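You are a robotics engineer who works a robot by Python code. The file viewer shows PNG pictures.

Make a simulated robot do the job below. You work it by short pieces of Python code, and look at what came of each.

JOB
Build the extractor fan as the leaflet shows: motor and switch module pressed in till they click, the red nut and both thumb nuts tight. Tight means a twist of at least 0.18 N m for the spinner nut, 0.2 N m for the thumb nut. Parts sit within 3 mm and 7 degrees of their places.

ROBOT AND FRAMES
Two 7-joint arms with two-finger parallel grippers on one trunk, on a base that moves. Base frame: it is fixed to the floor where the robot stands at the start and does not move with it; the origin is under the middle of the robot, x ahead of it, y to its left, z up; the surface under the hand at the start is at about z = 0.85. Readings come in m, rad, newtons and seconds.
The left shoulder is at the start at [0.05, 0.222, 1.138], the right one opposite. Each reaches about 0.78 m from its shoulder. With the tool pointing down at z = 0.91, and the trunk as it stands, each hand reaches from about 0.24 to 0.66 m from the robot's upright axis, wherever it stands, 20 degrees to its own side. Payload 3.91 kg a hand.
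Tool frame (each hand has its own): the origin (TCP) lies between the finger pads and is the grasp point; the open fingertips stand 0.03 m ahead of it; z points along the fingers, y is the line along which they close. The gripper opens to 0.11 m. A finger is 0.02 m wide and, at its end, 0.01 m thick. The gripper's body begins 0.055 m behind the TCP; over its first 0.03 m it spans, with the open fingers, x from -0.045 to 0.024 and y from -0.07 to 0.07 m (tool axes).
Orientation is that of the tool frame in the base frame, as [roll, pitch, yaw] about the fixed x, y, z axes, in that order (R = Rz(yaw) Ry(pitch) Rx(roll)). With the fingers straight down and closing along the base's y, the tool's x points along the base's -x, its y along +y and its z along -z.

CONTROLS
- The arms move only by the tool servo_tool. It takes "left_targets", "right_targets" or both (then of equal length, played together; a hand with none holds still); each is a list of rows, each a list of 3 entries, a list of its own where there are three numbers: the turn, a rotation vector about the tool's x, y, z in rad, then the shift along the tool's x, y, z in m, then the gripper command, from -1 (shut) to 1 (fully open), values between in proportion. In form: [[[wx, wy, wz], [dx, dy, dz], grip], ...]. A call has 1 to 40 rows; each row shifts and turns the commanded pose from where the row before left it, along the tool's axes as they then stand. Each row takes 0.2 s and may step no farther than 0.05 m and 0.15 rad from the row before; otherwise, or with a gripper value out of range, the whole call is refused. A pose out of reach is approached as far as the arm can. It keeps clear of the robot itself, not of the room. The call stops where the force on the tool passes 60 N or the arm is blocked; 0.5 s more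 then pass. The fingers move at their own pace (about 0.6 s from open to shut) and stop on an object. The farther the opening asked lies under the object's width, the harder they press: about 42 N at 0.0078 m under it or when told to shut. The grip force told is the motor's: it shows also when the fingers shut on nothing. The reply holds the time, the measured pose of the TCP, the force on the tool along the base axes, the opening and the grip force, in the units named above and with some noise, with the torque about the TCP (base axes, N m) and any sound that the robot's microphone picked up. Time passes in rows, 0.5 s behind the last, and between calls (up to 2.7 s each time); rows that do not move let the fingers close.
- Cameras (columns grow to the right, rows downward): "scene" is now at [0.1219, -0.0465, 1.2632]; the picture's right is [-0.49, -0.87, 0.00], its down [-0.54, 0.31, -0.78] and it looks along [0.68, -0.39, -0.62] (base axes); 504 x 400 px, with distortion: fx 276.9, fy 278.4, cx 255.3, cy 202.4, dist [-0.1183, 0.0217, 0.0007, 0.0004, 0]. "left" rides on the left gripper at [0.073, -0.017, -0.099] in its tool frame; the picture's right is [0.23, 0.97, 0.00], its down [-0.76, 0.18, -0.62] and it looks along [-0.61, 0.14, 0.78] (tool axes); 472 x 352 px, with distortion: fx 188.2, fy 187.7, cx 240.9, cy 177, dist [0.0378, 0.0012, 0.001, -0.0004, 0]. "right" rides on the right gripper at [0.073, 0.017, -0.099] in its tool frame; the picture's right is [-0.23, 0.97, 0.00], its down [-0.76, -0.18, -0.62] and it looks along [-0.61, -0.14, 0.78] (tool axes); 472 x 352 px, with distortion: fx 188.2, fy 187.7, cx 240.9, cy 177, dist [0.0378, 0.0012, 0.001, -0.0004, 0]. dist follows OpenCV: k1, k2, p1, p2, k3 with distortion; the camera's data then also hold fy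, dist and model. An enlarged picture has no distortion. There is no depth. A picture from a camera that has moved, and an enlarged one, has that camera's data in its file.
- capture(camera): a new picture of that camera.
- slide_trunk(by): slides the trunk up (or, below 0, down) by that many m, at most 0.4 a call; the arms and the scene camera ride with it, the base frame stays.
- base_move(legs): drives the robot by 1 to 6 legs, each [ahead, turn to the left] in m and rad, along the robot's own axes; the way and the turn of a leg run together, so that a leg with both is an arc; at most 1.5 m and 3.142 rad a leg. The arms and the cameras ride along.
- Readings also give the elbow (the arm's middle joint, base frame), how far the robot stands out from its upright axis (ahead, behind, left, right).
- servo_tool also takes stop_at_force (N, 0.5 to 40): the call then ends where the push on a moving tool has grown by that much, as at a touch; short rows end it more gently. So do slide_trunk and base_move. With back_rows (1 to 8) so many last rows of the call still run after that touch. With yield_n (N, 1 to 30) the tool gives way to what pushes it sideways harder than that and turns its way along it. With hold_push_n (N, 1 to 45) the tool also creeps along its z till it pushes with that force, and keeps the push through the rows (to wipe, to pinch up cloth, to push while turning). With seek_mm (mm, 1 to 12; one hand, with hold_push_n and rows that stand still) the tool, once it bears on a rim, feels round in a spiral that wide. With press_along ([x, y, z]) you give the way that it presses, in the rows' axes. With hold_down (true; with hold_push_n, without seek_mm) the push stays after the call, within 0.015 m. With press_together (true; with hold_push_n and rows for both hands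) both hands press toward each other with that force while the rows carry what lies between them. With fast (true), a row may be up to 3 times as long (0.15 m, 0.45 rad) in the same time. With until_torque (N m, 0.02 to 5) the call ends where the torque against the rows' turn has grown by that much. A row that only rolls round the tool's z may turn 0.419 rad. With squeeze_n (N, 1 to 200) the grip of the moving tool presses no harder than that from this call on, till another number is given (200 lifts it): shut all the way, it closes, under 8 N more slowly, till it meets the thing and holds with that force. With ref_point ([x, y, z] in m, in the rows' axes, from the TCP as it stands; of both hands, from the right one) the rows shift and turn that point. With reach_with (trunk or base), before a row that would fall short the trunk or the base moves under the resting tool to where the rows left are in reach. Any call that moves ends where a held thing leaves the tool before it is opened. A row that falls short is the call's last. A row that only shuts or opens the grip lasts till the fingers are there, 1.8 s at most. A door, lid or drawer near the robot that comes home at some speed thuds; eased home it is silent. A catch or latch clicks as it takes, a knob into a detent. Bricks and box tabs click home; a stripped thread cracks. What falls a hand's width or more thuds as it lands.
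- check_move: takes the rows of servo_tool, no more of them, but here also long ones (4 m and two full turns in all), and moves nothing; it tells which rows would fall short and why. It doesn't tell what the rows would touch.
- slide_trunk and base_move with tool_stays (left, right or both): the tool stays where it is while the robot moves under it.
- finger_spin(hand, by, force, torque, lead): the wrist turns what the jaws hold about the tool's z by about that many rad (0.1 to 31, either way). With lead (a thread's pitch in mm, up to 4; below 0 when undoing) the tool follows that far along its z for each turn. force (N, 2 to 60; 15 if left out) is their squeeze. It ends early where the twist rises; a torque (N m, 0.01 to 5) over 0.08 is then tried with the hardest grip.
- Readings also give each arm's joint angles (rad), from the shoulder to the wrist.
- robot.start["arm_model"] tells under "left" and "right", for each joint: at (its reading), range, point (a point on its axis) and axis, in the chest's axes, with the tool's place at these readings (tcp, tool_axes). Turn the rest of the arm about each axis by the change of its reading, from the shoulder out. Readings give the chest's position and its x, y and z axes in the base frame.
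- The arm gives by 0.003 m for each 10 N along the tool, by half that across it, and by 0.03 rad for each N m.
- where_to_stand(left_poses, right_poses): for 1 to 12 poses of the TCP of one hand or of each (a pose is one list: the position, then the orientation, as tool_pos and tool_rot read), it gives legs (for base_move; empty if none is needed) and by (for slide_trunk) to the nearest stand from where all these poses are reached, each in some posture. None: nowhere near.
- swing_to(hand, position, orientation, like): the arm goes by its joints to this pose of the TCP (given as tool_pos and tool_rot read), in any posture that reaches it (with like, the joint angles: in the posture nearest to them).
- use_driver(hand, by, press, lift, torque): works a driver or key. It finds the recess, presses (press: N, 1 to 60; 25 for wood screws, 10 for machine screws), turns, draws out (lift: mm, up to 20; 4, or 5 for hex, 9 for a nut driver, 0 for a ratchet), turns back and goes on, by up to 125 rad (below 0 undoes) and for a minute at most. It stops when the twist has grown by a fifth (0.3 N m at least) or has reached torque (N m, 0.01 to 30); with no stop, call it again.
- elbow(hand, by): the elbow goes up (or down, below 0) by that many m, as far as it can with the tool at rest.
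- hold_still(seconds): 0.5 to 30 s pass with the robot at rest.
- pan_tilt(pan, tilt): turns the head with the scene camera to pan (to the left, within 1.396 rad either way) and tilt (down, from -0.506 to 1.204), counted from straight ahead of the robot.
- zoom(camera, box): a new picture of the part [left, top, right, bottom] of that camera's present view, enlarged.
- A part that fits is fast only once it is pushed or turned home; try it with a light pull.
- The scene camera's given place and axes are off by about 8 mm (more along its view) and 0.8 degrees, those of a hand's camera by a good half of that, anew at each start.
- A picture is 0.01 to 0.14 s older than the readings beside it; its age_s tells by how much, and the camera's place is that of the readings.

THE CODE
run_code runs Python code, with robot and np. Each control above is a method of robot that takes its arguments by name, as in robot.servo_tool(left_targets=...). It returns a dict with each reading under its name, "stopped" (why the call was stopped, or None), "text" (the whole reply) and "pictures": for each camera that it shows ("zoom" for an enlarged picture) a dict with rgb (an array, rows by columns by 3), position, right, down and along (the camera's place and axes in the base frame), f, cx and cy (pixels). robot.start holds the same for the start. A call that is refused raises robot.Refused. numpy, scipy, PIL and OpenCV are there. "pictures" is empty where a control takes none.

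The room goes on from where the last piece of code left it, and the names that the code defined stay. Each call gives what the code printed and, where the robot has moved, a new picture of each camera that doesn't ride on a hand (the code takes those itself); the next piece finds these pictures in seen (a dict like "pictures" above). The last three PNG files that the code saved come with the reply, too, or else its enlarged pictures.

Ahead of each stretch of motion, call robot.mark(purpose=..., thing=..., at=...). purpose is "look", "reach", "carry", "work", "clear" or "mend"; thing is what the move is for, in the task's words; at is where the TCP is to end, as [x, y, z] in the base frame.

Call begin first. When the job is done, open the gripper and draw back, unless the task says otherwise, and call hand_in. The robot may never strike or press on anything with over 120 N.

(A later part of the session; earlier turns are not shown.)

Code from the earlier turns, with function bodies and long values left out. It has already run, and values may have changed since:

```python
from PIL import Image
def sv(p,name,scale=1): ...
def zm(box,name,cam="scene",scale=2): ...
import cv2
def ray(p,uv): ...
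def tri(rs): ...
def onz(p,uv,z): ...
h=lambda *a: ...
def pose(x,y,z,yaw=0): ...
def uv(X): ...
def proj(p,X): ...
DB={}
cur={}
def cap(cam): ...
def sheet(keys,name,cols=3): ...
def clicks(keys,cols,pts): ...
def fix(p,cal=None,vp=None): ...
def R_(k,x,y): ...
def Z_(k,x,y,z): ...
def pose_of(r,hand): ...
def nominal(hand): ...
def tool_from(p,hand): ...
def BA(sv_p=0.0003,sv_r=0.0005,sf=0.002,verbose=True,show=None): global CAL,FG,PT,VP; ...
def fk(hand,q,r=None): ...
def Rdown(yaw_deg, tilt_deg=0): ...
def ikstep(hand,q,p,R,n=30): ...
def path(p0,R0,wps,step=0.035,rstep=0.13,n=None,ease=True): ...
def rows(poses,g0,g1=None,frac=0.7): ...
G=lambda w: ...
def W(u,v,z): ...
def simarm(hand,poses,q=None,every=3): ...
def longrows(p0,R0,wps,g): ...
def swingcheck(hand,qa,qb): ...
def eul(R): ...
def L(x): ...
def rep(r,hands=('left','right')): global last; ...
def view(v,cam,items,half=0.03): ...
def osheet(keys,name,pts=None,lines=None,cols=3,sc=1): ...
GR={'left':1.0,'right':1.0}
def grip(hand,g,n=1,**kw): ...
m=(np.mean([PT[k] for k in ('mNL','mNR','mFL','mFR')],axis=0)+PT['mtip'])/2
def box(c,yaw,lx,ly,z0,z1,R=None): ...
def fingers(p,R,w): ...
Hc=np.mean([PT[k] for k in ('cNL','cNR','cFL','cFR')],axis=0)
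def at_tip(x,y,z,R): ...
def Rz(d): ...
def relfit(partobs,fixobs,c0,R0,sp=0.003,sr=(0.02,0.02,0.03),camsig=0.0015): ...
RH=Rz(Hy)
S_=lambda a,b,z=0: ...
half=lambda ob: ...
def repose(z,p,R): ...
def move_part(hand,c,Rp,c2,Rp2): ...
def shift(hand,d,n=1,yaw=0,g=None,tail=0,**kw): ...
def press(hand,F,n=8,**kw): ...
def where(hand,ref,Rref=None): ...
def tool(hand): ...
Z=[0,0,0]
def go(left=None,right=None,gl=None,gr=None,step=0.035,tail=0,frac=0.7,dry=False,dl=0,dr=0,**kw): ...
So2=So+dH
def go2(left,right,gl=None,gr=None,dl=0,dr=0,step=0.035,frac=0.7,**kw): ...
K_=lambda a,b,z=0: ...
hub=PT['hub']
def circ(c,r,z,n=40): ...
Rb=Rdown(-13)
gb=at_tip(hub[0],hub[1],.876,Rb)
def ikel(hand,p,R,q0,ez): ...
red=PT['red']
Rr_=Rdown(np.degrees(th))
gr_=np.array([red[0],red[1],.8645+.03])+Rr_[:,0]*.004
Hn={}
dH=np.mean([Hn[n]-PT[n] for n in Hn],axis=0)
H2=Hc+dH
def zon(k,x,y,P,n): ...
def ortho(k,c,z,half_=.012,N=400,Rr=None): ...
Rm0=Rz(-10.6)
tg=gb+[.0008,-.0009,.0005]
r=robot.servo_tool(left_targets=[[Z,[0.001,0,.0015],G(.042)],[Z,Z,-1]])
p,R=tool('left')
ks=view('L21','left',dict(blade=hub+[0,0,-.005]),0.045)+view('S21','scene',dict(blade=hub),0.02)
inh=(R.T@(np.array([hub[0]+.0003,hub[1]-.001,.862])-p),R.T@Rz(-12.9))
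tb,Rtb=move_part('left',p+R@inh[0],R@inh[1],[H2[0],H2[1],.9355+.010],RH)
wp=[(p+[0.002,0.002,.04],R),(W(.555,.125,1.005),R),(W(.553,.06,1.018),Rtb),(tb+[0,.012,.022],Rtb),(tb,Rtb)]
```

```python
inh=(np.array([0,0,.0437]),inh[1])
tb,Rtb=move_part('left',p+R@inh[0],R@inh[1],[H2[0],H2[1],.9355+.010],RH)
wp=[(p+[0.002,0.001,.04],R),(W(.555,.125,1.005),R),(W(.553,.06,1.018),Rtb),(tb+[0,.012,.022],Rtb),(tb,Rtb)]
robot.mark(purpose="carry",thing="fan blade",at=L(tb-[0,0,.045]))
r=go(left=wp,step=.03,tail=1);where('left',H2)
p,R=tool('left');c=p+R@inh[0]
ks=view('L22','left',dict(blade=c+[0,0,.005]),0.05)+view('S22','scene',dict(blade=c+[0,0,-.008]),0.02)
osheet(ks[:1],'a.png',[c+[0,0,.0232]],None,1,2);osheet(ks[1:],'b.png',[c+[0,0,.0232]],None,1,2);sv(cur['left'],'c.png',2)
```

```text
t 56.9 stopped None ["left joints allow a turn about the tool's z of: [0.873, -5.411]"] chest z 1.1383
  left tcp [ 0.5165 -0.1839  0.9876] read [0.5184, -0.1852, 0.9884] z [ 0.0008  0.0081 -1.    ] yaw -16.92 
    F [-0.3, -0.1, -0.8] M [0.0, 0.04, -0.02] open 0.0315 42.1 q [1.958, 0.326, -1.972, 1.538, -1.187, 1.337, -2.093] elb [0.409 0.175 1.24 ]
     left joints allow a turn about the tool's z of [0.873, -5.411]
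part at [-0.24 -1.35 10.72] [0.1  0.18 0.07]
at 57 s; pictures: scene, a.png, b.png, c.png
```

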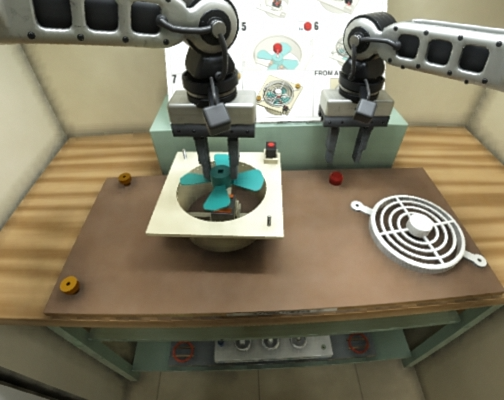

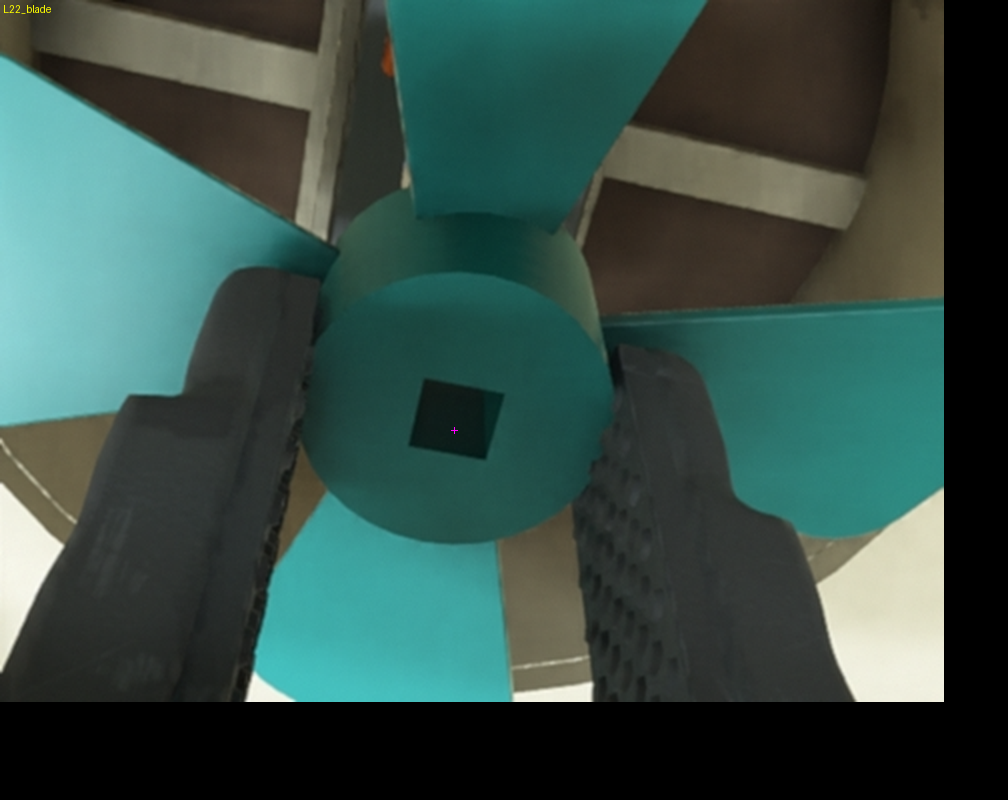

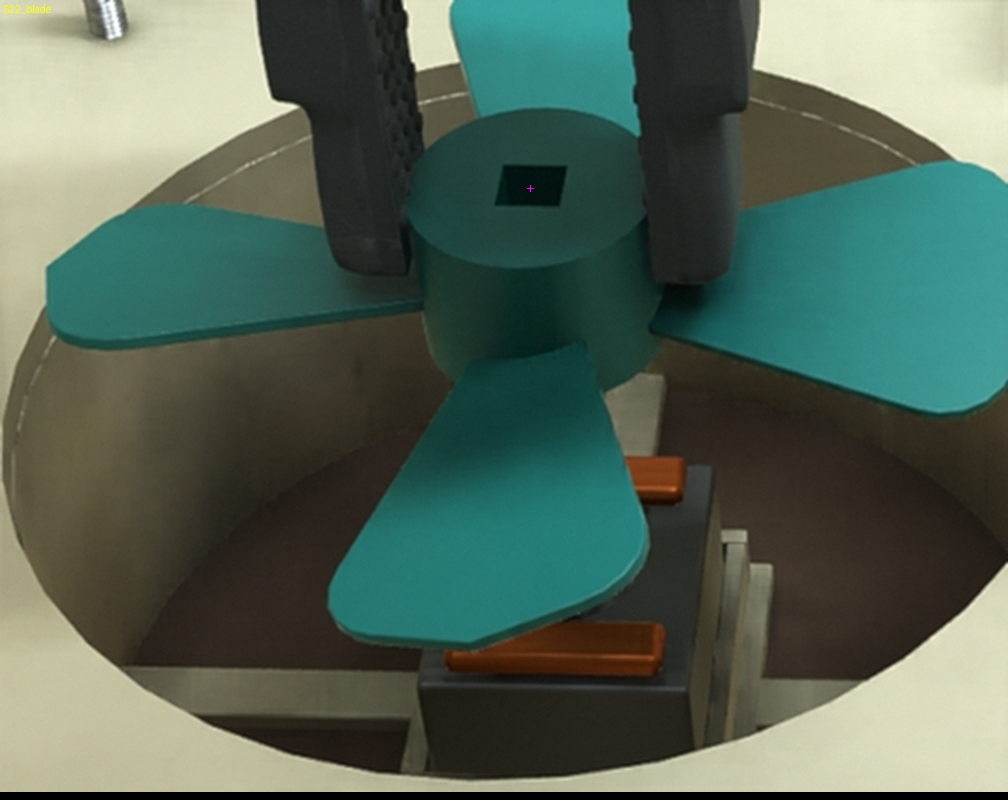

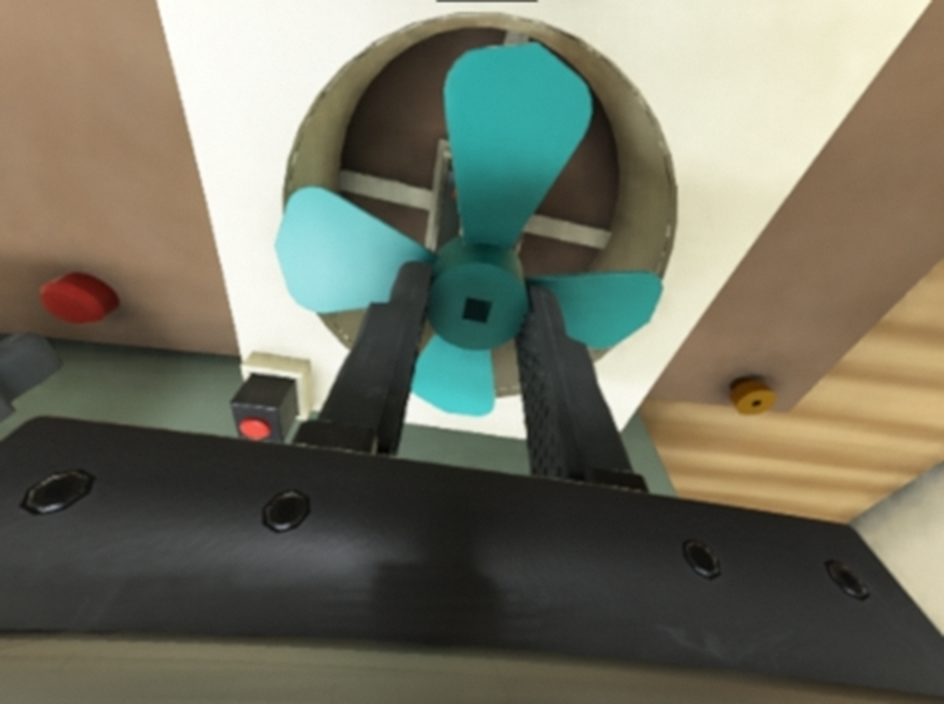

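```python
HP={n:RH.T@(PT[n]-Hc) for n in PT if n[:2] in('se','so','st') or n[0]=='c'}
ks=view('L22','left',dict(studF=Hn['studF'],sock=So2+[0,0,.005],seat=H2+RH@HP['seNR']),0.015)
osheet(ks,'a.png',[H2+RH@v for v in HP.values()])
Image.fromarray(np.hstack([ortho('L22_blade',c,c[2]+.0232),ortho('S22_blade',c,c[2]+.0232)])*2).save('b.png')
```

```text
at 57 s; pictures: a.png, b.png
```

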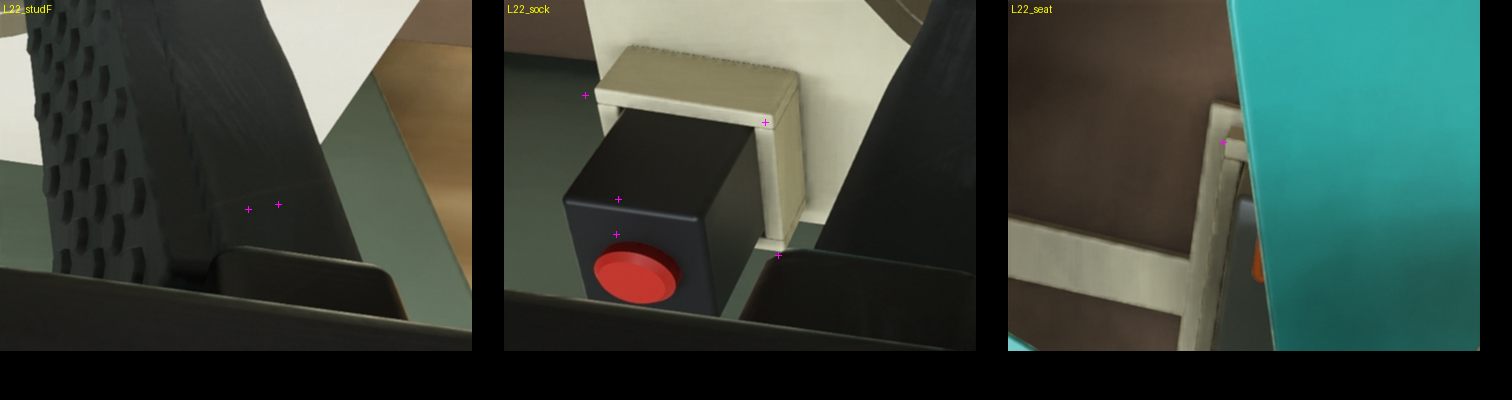

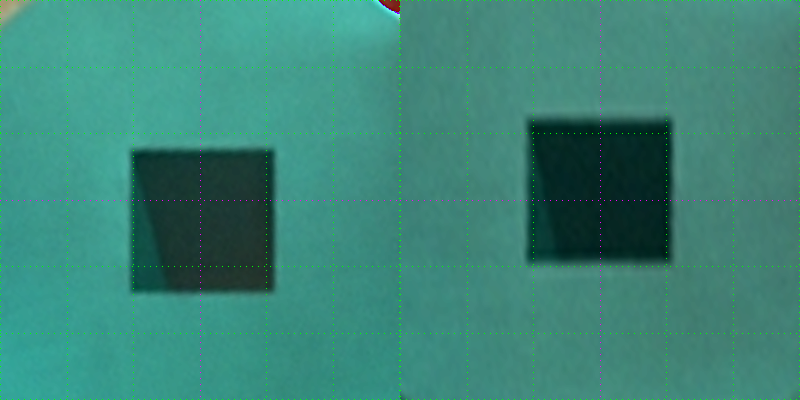

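```python
HW=lambda n:H2+RH@HP[n]
po=half([('L22_blade',[0,0,.0232],456,419.5),('S22_blade',[0,0,.0232],531,185.5)])
fo=[('L22_sock',HW('soNR'),594-504,90),('L22_sock',HW('soNL'),773-504,116),('L22_sock',HW('soFL'),783-504,250),('L22_seat',HW('seNR'),1226-1008,139),('S22_blade',HW('seFR'),747/2,531/2)]
c2,_=relfit(po,fo,c,RH,sr=(.001,.001,.001),sp=.0015);print(RH.T@(c2-H2))
```

```text
res [ 0.3  0.3  0.4  0.4 -0.9 -1.2 -1.3  0.5  0.9 -0.4  1.2  1.  -0.1 -0.2]
c [ 0.5156 -0.1838  0.9447] [0.6074 0.2096 0.7842] rot deg [ 0.0002 -0.0005  0.    ] [0.0573 0.0573 0.0573] views ['L22', 'S22'] [ 0.0979 -0.5261  1.3027 -0.0822 -0.1699 -0.1088]
[-0.001  -0.0018  0.0115]
at 57 s; pictures: none, as the robot has not moved
```

```python
inh=(R.T@(c2-p),inh[1])
def seq(hand,ds,yaw=0,**kw):
    p,R=tool(hand);ps=[(p,R)]
    for d in ds: p=p+np.array(d);ps.append((p,Rz(yaw)@R))
    r=robot.servo_tool(**{hand+'_targets':rows(ps,GR[hand])},**kw);rep(r,[hand]);return r
d=H2-c2
r=seq('left',[[d[0],d[1],-.005]]+[[0,0,-.0045]]*3,stop_at_force=4);where('left',H2)
def blade_look(v):
    global p,R,c
    p,R=tool('left');c=p+R@inh[0]
    ks=view('L'+v,'left',dict(blade=c+[0,0,.023],sock=So2+[0,0,.005],seat=H2+RH@HP['seNR']),0.015)+view('S'+v,'scene',dict(blade=c+[0,0,-.004]),0.02)
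    osheet(ks,'a.png',[H2+RH@v_ for v_ in HP.values()]+[c+[0,0,.0232],[H2[0],H2[1],c[2]+.0232]],cols=2)
blade_look('23')
```

```text
t 58.1 stopped None ["left joints allow a turn about the tool's z of: [0.873, -5.411]"] chest z 1.1383
  left tcp [ 0.5187 -0.1823  0.9711] read [0.5194, -0.1824, 0.9705] z [ 0.0013  0.0077 -1.    ] yaw -17.01 
    F [-0.8, -0.7, -0.5] M [0.01, -0.01, -0.01] open 0.0315 42.2 q [1.929, 0.332, -1.988, 1.546, -1.215, 1.309, -2.089] elb [0.411 0.176 1.229]
     left joints allow a turn about the tool's z of [0.873, -5.411]
part at [ 0.73  0.26 -5.02] [ 0.07  0.15 -0.03]
at 58 s; pictures: scene, a.png
```

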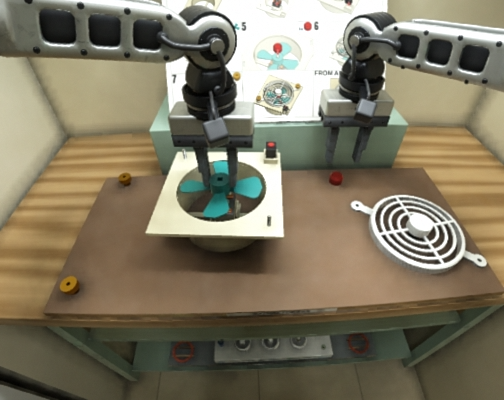

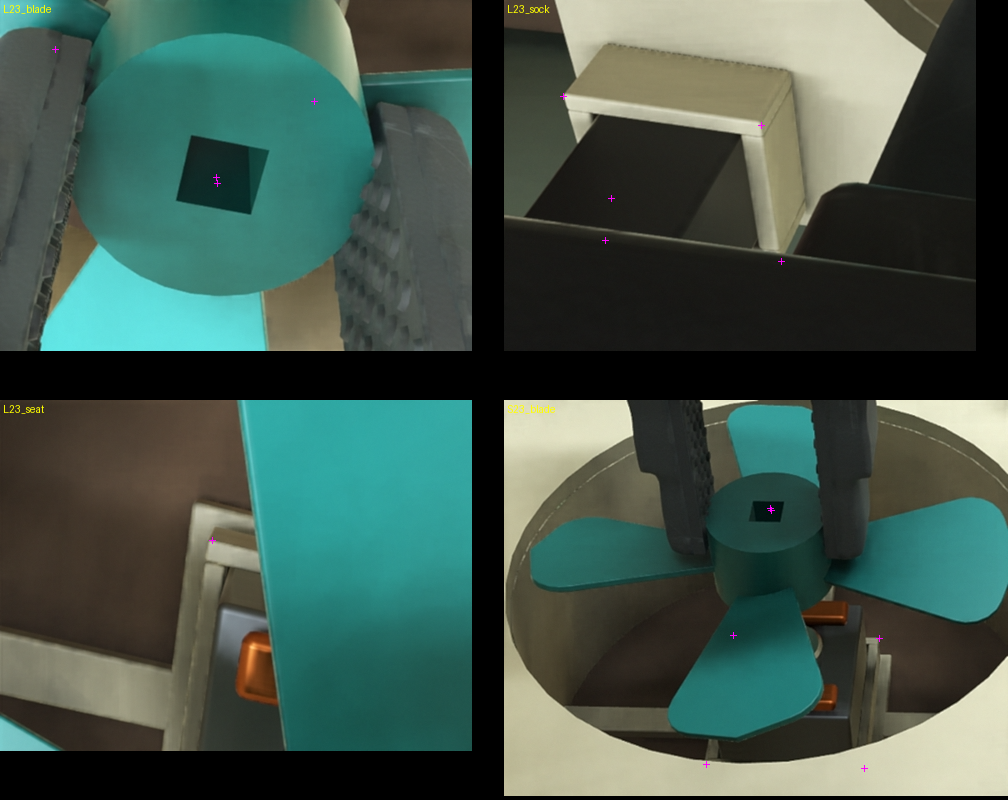

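```python
d=RH@[0.0001,-.0006,0]
r=seq('left',[[d[0],d[1],-.002]]+[[0,0,-.0045]]*7,yaw=0.0,stop_at_force=5);where('left',H2)
blade_look('24')
```

```text
t 60.3 stopped stopped in row 8 (left hand): the force on the tool changed by as much as was asked; the commanded pose now lies on the row's line, as far along as the tool got ["left joints allow a turn about the tool's z of: [0.873, -5.236]", "stopped in row 8 (left hand): the force on the tool changed by as much as was asked; the commanded pose now lies on the row's line, as far along as the tool got"] chest z 1.1388
  left tcp [ 0.5198 -0.1823  0.9442] read [0.5192, -0.1838, 0.9446] z [ 0.001   0.0057 -1.    ] yaw -16.98 
    F [-0.2, -0.7, -0.1] M [-0.04, 0.02, 0.04] open 0.0315 42.0 q [1.89, 0.318, -2.026, 1.545, -1.244, 1.25, -2.08] elb [0.416 0.171 1.22 ]
     left joints allow a turn about the tool's z of [0.873, -5.236]
part at [  1.76   0.53 -31.84] [-0.04  0.16  0.  ]
at 60 s; pictures: scene, a.png
```

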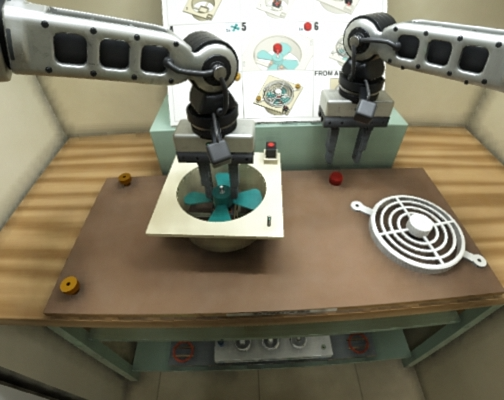

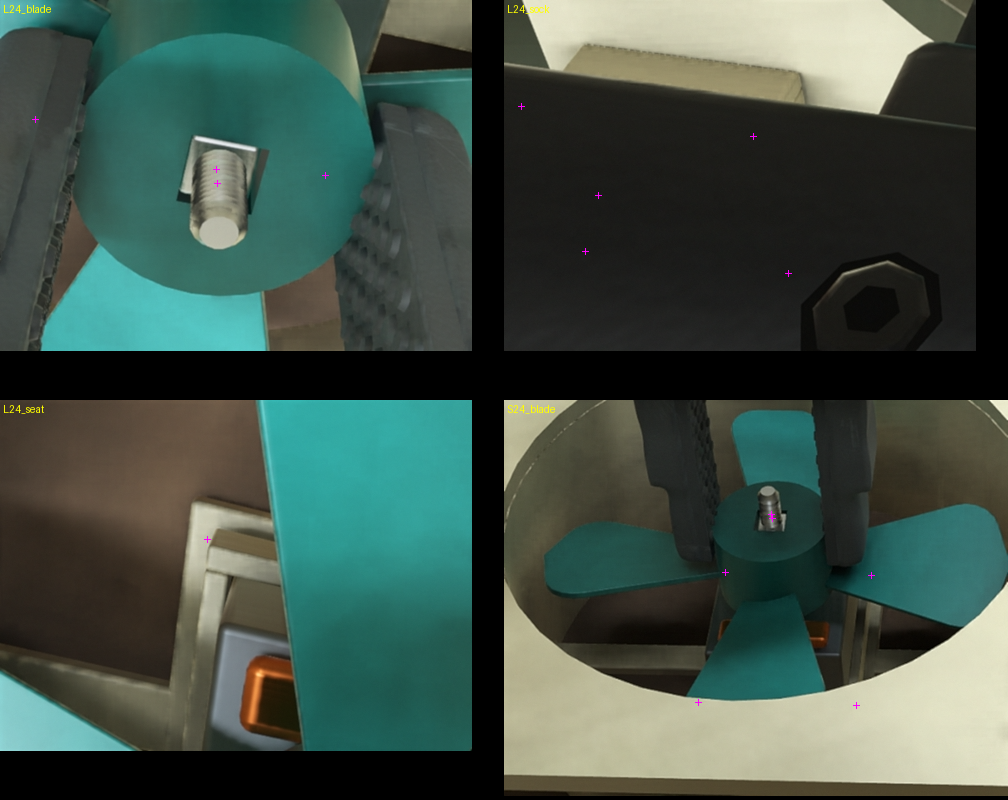

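```python
pL,RL=tool('left');nF=PT['nutF']
Rn=Rdown(25)
wl=np.array([nF[0],nF[1],.955])
robot.mark(purpose="clear",thing="fan blade",at=L(wl))
r=grip('left',G(.046))
robot.mark(purpose="reach",thing="red nut",at=L(gr_))
wpL=[(pL+[0,0,.04],RL),(pL+[.008,.035,.066],Rdown(-10)),(W(.61,.125,1.005),Rdown(18)),(wl,Rn)]
GB2=np.array([[x,y,-.055] for x in (-.024,.024) for y in (-.05,.05)]+[[-.045,y,-.06] for y in (-.02,.02)]+[[0,-.035,.03]])
for pp,RR in path(pL,RL,wpL)+[(wl-[0,0,.052],Rn)]: print(np.array([uv(x) for x in pp+GB2[[0,4,6]]@RR.T]).ravel().round(3))
```

```text
t 60.9 stopped None ["left joints allow a turn about the tool's z of: [0.873, -5.236]"] chest z 1.1385
  left tcp [ 0.5182 -0.1812  0.945 ] read [0.5211, -0.1819, 0.9435] z [-0.0002  0.008  -1.    ] yaw -17.01 
    F [0.1, -0.5, -0.4] M [-0.03, 0.03, -0.04] open 0.0467 0.0 q [1.89, 0.321, -2.028, 1.546, -1.244, 1.25, -2.08] elb [0.414 0.175 1.222]
     left_mean force [-0.36, -0.54, -0.05]
     left joints allow a turn about the tool's z of [0.873, -5.236]
[ 0.567 -0.119  0.999  0.59  -0.091  1.004  0.544 -0.102  0.914]
[ 0.567 -0.119  1.016  0.59  -0.091  1.021  0.544 -0.102  0.931]
[ 0.567 -0.119  1.041  0.59  -0.09   1.046  0.544 -0.101  0.956]
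[ 0.572 -0.088  1.064  0.592 -0.058  1.069  0.547 -0.074  0.979]
[ 0.58  -0.055  1.065  0.598 -0.023  1.07   0.555 -0.043  0.98 ]
[ 0.594 -0.017  1.065  0.608  0.017  1.07   0.567 -0.007  0.98 ]
[0.611 0.022 1.064 0.622 0.057 1.069 0.583 0.029 0.979]
[0.63  0.058 1.063 0.637 0.094 1.068 0.602 0.062 0.978]
[0.65  0.087 1.061 0.654 0.123 1.066 0.621 0.089 0.976]
[0.669 0.106 1.051 0.67  0.143 1.056 0.64  0.106 0.966]
[0.685 0.119 1.025 0.685 0.155 1.03  0.657 0.117 0.94 ]
[0.694 0.124 1.01  0.693 0.16  1.015 0.666 0.121 0.925]
[0.694 0.124 0.958 0.693 0.16  0.963 0.666 0.121 0.873]
at 61 s; pictures: scene
```

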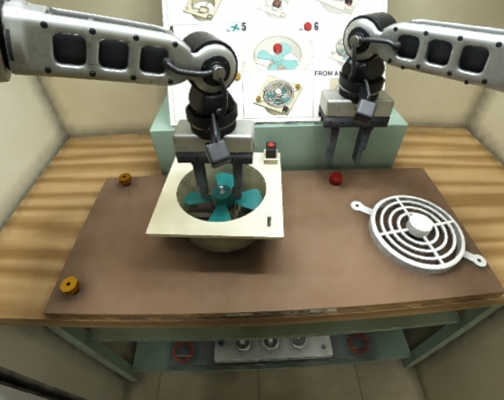

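```python
Rn=Rdown(45)
pL,RL=tool('left')
wpL=[(pL+[0,0,.04],RL),(pL+[.008,.035,.066],Rdown(-7)),(W(.605,.125,1.005),Rdown(28)),(wl,Rn)]
tr=gr_+[.0005,-.001,0]
r=go2(wpL,[(tr+[0,0,.025],Rr_)],dr=3);print(tr,uv(tr))
p,R=tool('right');print(uv(p))
ks=view('R25','right',dict(red=red),0.035)+view('S25','scene',dict(red=red+[0,0,.005],shaft=H2),0.02)
osheet(ks,'a.png',[red,[H2[0],H2[1],.9355]],fingers(p,R,.0435)+[circ(red,.0135,.862),circ(red,.0135,.875)])
```

```text
t 63.6 stopped None ["left joints allow a turn about the tool's z of: [1.222, -4.712]", "right joints allow a turn about the tool's z of: [5.585, -0.524]"] chest z 1.1386
  left tcp [0.6625 0.008  0.9543] read [0.6626, 0.0092, 0.954] z [ 0.0052 -0.0081 -1.    ] yaw 45.02 
    F [-0.1, 0.0, -0.6] M [0.01, 0.0, 0.03] open 0.0467 0.0 q [1.887, 0.628, -2.152, 1.171, -1.171, 1.318, -1.681] elb [0.385 0.262 1.205]
     left joints allow a turn about the tool's z of [1.222, -4.712]
  right tcp [ 0.5479 -0.421   0.92  ] read [0.5493, -0.422, 0.9195] z [-0.0045  0.004  -1.    ] yaw -12.29 
    F [-0.2, -0.1, 0.7] M [0.0, 0.01, 0.01] open 0.0424 0.0 q [1.63, 0.442, -1.785, 1.166, -1.442, 1.419, -2.475] elb [ 0.392 -0.458  1.151]
     right joints allow a turn about the tool's z of [5.585, -0.524]
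[ 0.5494 -0.4223  0.8945] [ 0.6269 -0.2952  0.8945]
[ 0.6251 -0.2942  0.92  ]
at 64 s; pictures: scene, a.png
```

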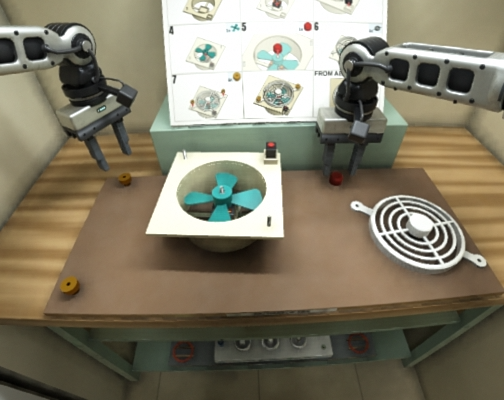

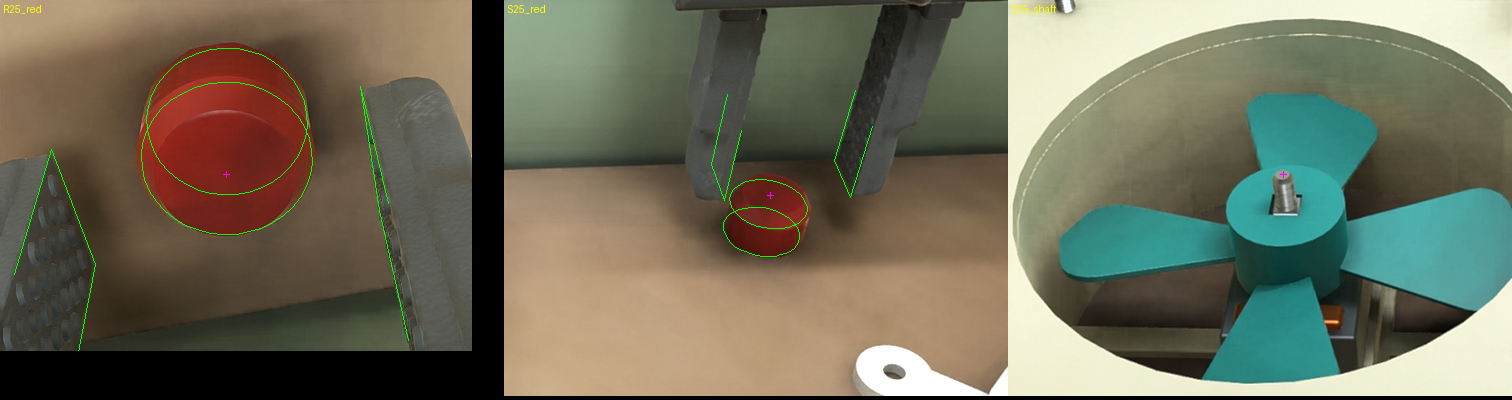

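```python
d=W(.0008,-.0002,0)
r=seq('right',[[d[0],d[1],-.005]]+[[0,0,-.005]]*4,stop_at_force=4)
p,R=tool('right');print(uv(p))
if r['stopped'] is None and p[2]<.8965:
    r=grip('right',-1)
p,R=tool('right')
ks=view('R26','right',dict(red=red),0.035)+view('S26','scene',dict(red=red+[0,0,.005]),0.02)
osheet(ks[:1],'a.png',[red],[circ(red,.014,.862),circ(red,.014,.875)],1,2);osheet(ks[1:],'b.png',[red],[circ(red,.014,.862),circ(red,.014,.875)],1,2)
```

```text
t 65.1 stopped None ["right joints allow a turn about the tool's z of: [5.585, -0.524]"] chest z 1.1386
  right tcp [ 0.5484 -0.4218  0.8944] read [0.5499, -0.4218, 0.8944] z [-0.0046  0.0036 -1.    ] yaw -12.38 
    F [-0.3, -0.1, -0.1] M [0.04, -0.04, 0.0] open 0.0424 0.0 q [1.585, 0.431, -1.796, 1.145, -1.463, 1.377, -2.482] elb [ 0.391 -0.454  1.139]
     right joints allow a turn about the tool's z of [5.585, -0.524]
[ 0.6259 -0.2949  0.8944]
t 65.6 stopped None ["right joints allow a turn about the tool's z of: [5.585, -0.524]"] chest z 1.1386
  right tcp [ 0.5484 -0.422   0.8943] read [0.55, -0.4219, 0.8943] z [-0.0044  0.0026 -1.    ] yaw -12.37 
    F [-0.3, 0.5, 0.2] M [-0.01, 0.0, 0.04] open 0.0262 41.6 q [1.585, 0.429, -1.798, 1.145, -1.464, 1.377, -2.482] elb [ 0.391 -0.454  1.139]
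     right_mean force [0.02, 0.05, 0.18]
     right joints allow a turn about the tool's z of [5.585, -0.524]
at 66 s; pictures: scene, a.png, b.png
```

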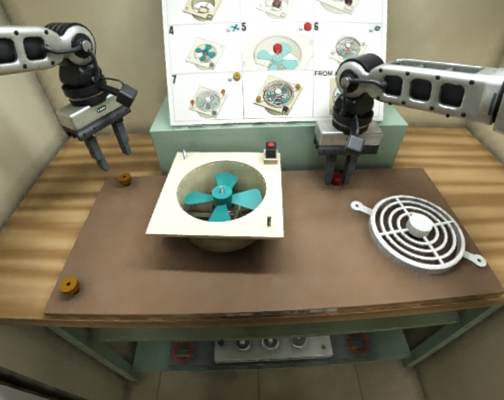

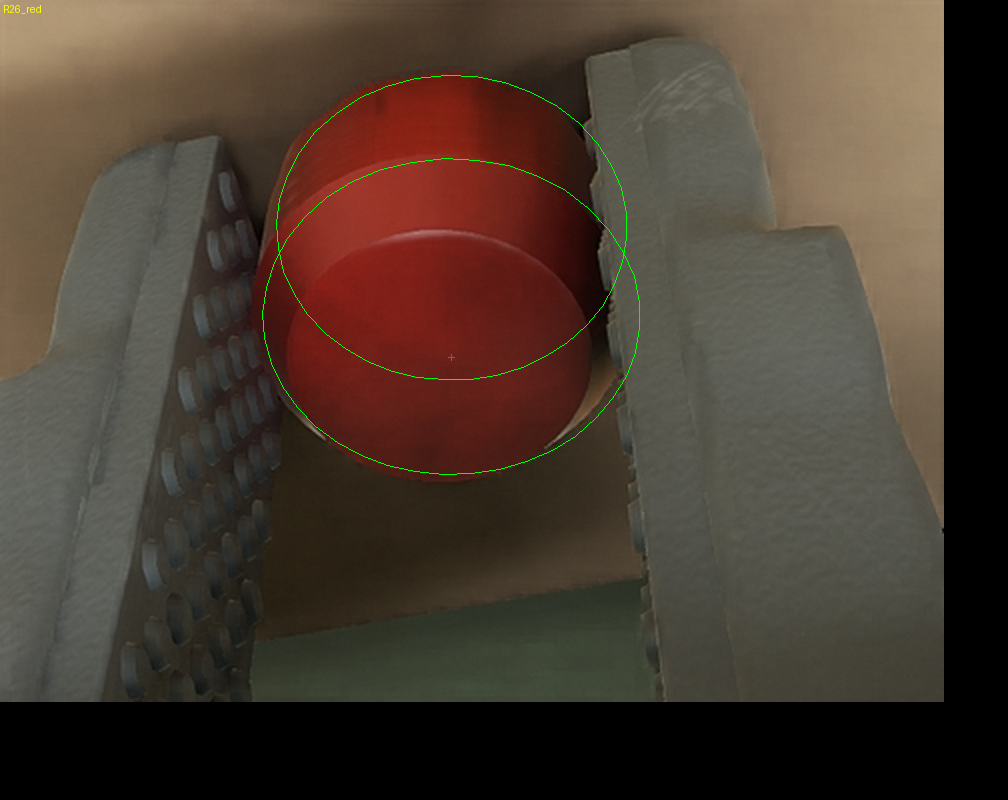

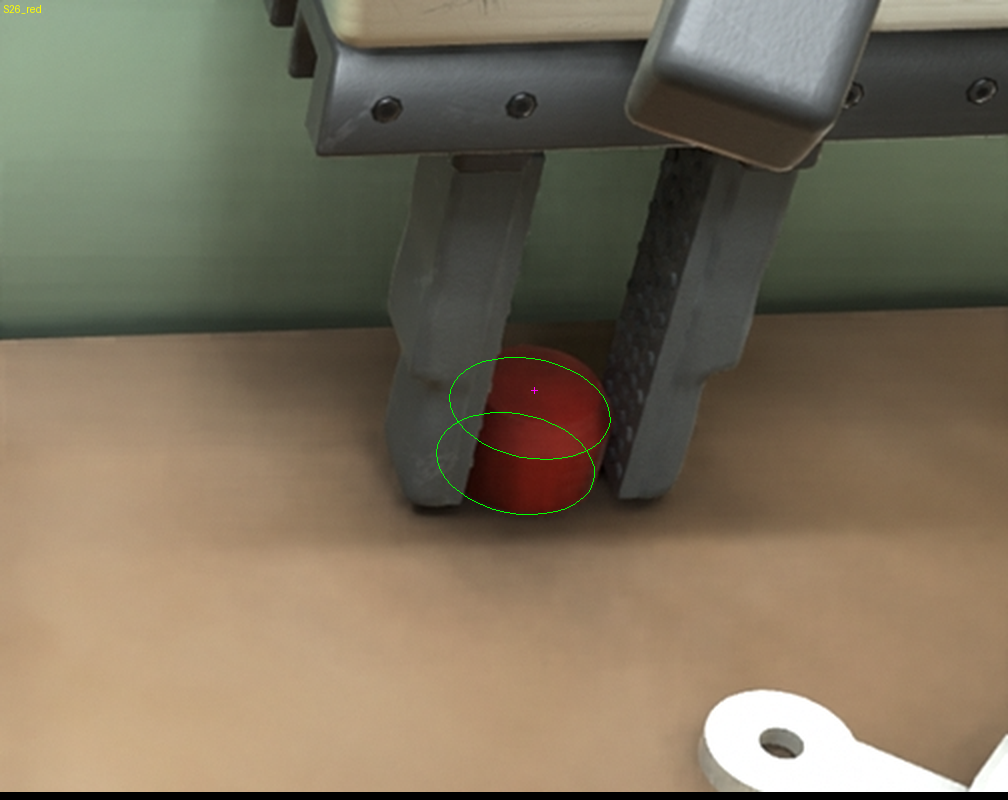

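```python
top=Z_('R26_red',220,177.5,.879);print(top,R.T@(top-p))
inh=(R.T@(top-[0,0,.0175]-p),R.T@RH);print(inh[0])
Rt=Rdown(-14);tn=np.array([H2[0],H2[1],.9355+.008])-Rt@inh[0]
wp=[(p+W(-.004,0,.035),R),(W(.60,-.27,1.005),R),(W(.565,-.16,1.018),Rt),(tn+[0,-.012,.022],Rt),(tn,Rt)]
robot.mark(purpose="carry",thing="red nut",at=L(tn-[0,0,.01]))
r=go(right=wp,tail=1);where('right',H2)
def nut_look(v):
    global p,R,c
    p,R=tool('right');c=p+R@inh[0]
    ks=view('R'+v,'right',dict(nut=c,studF=HW('studF'),sock=So2),0.03)+view('S'+v,'scene',dict(nut=c),0.02)
    ln=[circ(c,.0135,c[2]),circ(c,.0108,c[2]+.0175),circ(H2,.016,.924)]
    osheet(ks[:1],'a.png',None,ln,1,2);osheet(ks[3:],'b.png',None,ln,1,2);osheet(ks[1:3],'c.png',[HW(n) for n in HP],None,2)
nut_look('27')
```

```text
[ 0.5523 -0.4228  0.879 ] [-0.004  -0.      0.0153]
[-0.0041 -0.      0.0328]
t 68.5 stopped None ["right joints allow a turn about the tool's z of: [5.236, -1.047]"] chest z 1.138
  right tcp [ 0.5121 -0.1827  0.9743] read [0.5109, -0.1814, 0.9745] z [ 0.0075  0.0008 -1.    ] yaw -13.75 
    F [-1.0, 0.2, -0.1] M [0.02, -0.01, -0.01] open 0.0262 41.8 q [1.737, 0.0, -1.717, 1.248, -1.374, 1.482, -1.93] elb [ 0.412 -0.327  1.186]
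     right joints allow a turn about the tool's z of [5.236, -1.047]
part at [-0.37 -1.53  8.3 ] [-0.1  -0.68 -1.38]
at 69 s; pictures: scene, a.png, b.png, c.png
```

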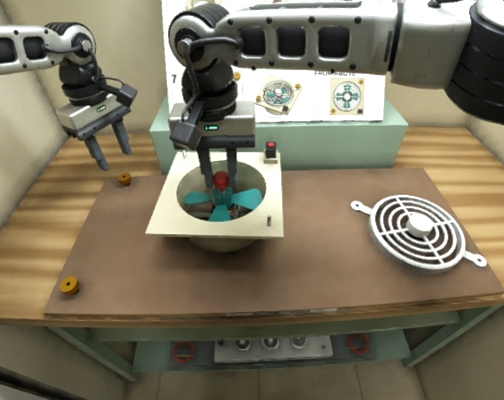

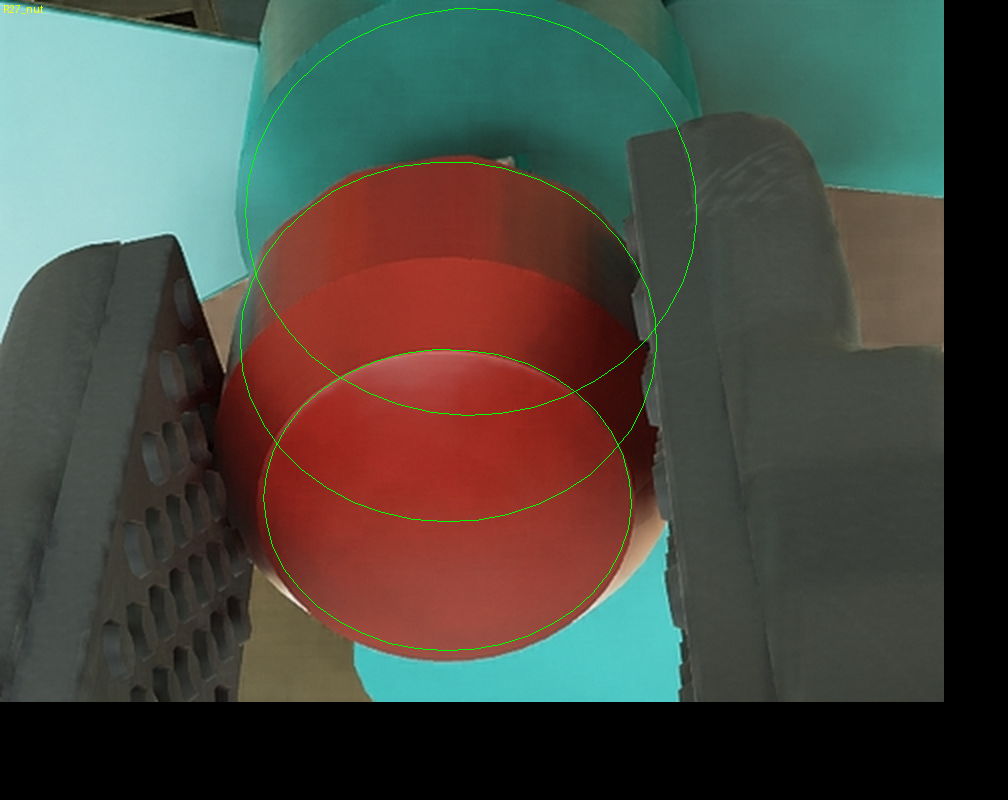

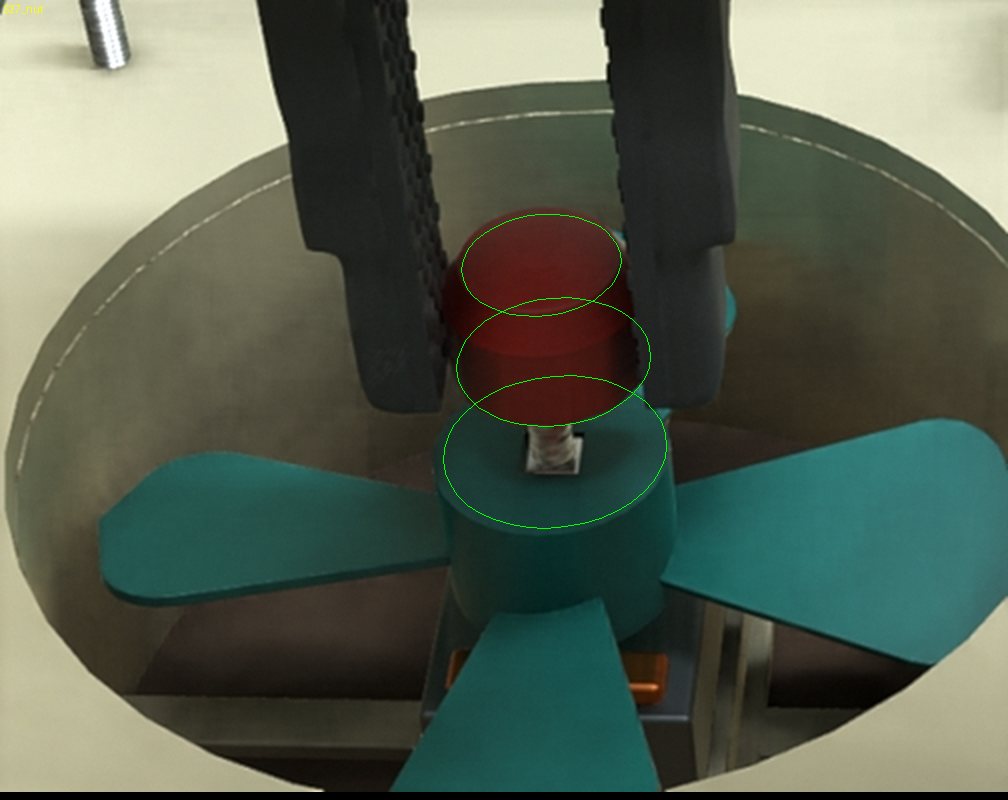

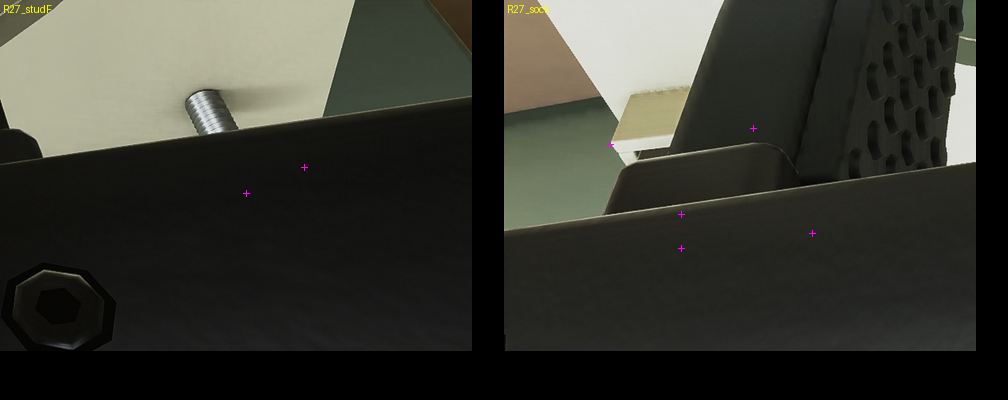

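```python
d=RH@[0.0002,.0012,0]
p,R=tool('right');t1=move_part('right',c,R,c+d+[0,0,-.002],Rt)
ps=[(p,R),t1]+[(t1[0]-[0,0,.003*i],t1[1]) for i in range(1,6)]
r=robot.servo_tool(right_targets=rows(ps,-1),stop_at_force=4);rep(r,['right']);where('right',H2)
nut_look('28')
```

```text
t 70.1 stopped stopped in row 6 (right hand): the force on the tool changed by as much as was asked; the commanded pose now lies on the row's line, as far along as the tool got ["right joints allow a turn about the tool's z of: [5.061, -1.047]", "stopped in row 6 (right hand): the force on the tool changed by as much as was asked; the commanded pose now lies on the row's line, as far along as the tool got"] chest z 1.1375
  right tcp [ 0.5149 -0.1803  0.9675] read [0.5149, -0.1808, 0.9657] z [-0.0025 -0.0068 -1.    ] yaw -14.19 
    F [-0.5, -1.3, 0.6] M [0.0, 0.01, 0.0] open 0.0262 41.7 q [1.721, -0.017, -1.726, 1.222, -1.377, 1.484, -1.932] elb [ 0.415 -0.324  1.177]
     right joints allow a turn about the tool's z of [5.061, -1.047]
part at [1.35 1.14 1.46] [-0.54 -0.11 -1.82]
at 70 s; pictures: scene, a.png, b.png, c.png
```

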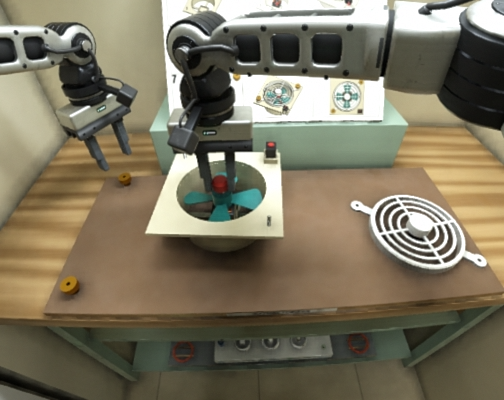

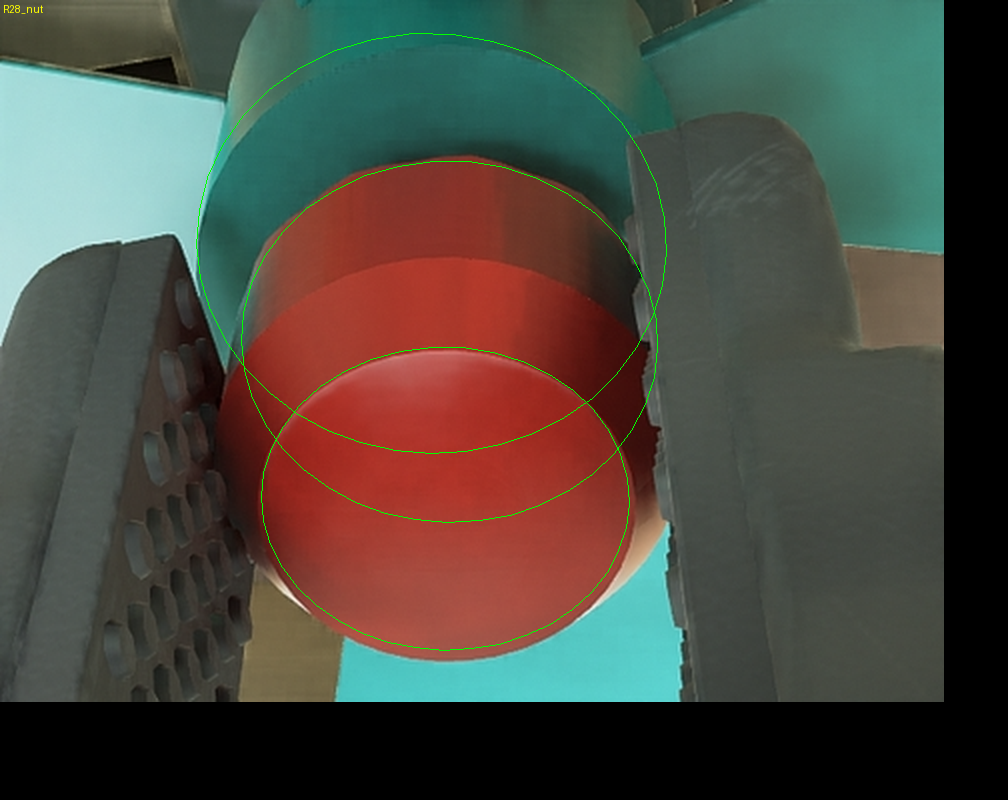

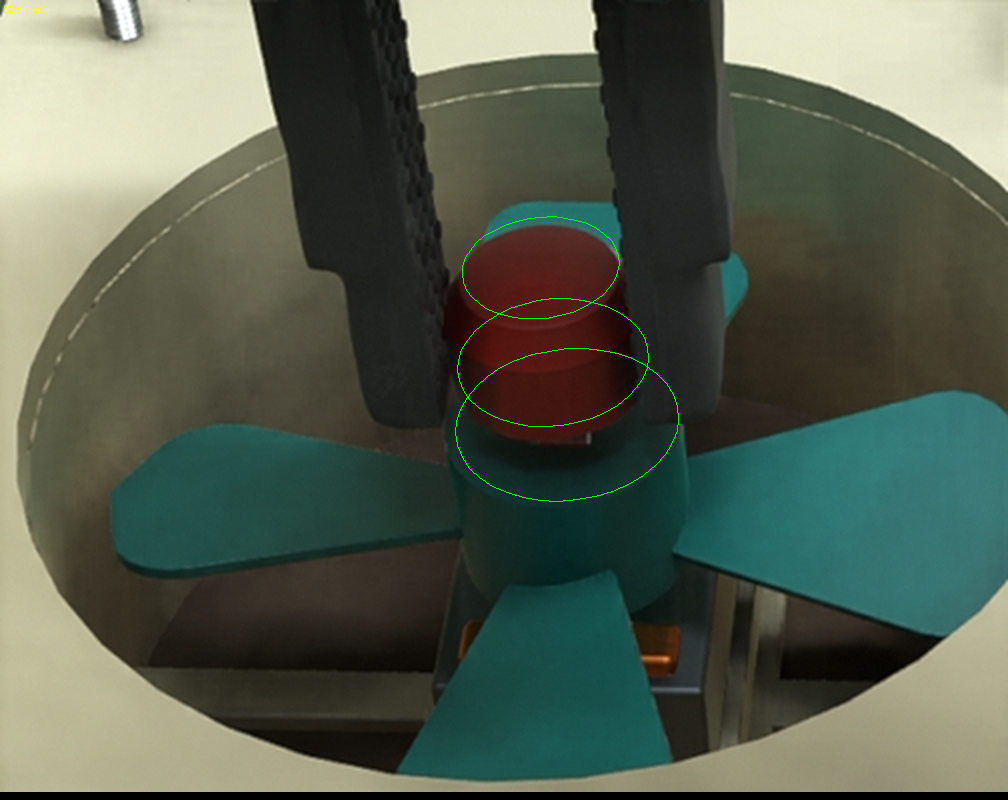

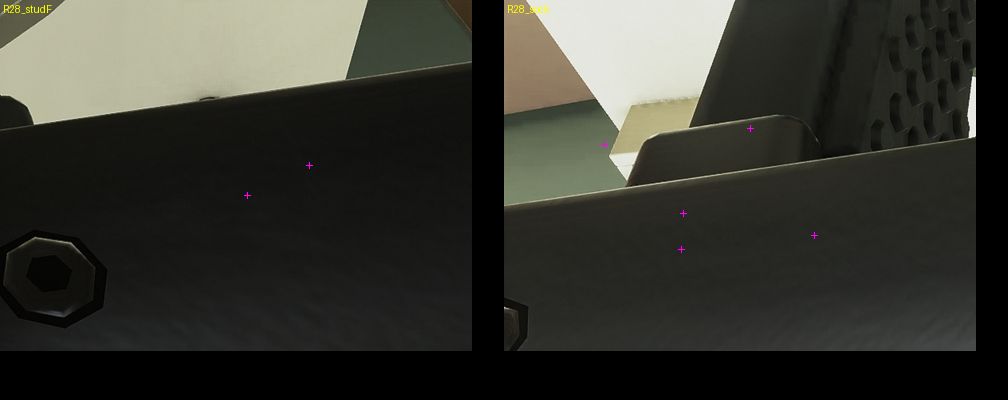

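```python
robot.mark(purpose="work",thing="red nut",at=L(tn-[0,0,.02]))
p,R=tool('right');d=R.T@RH@[-.0005,-.0011,0]
r=robot.servo_tool(right_targets=[[Z,L(d),-1]]+[[Z,Z,-1]]*4,hold_push_n=5);rep(r,['right']);where('right',H2)
nut_look('29')
```

```text
t 71.3 stopped None ["right joints allow a turn about the tool's z of: [5.061, -1.047]"] chest z 1.1377
  right tcp [ 0.5135 -0.1821  0.9605] read [0.5133, -0.1818, 0.96] z [-0.0038 -0.0039 -1.    ] yaw -14.19 
    F [-0.6, -0.2, 3.5] M [0.04, 0.03, 0.01] open 0.0262 41.9 q [1.709, -0.014, -1.731, 1.227, -1.384, 1.471, -1.93] elb [ 0.414 -0.324  1.174]
     right_mean force [-0.25, -0.16, 0.75]
     right joints allow a turn about the tool's z of [5.061, -1.047]
part at [ 0.51 -0.81 -5.53] [-0.38 -0.04 -1.82]
at 71 s; pictures: scene, a.png, b.png, c.png
```

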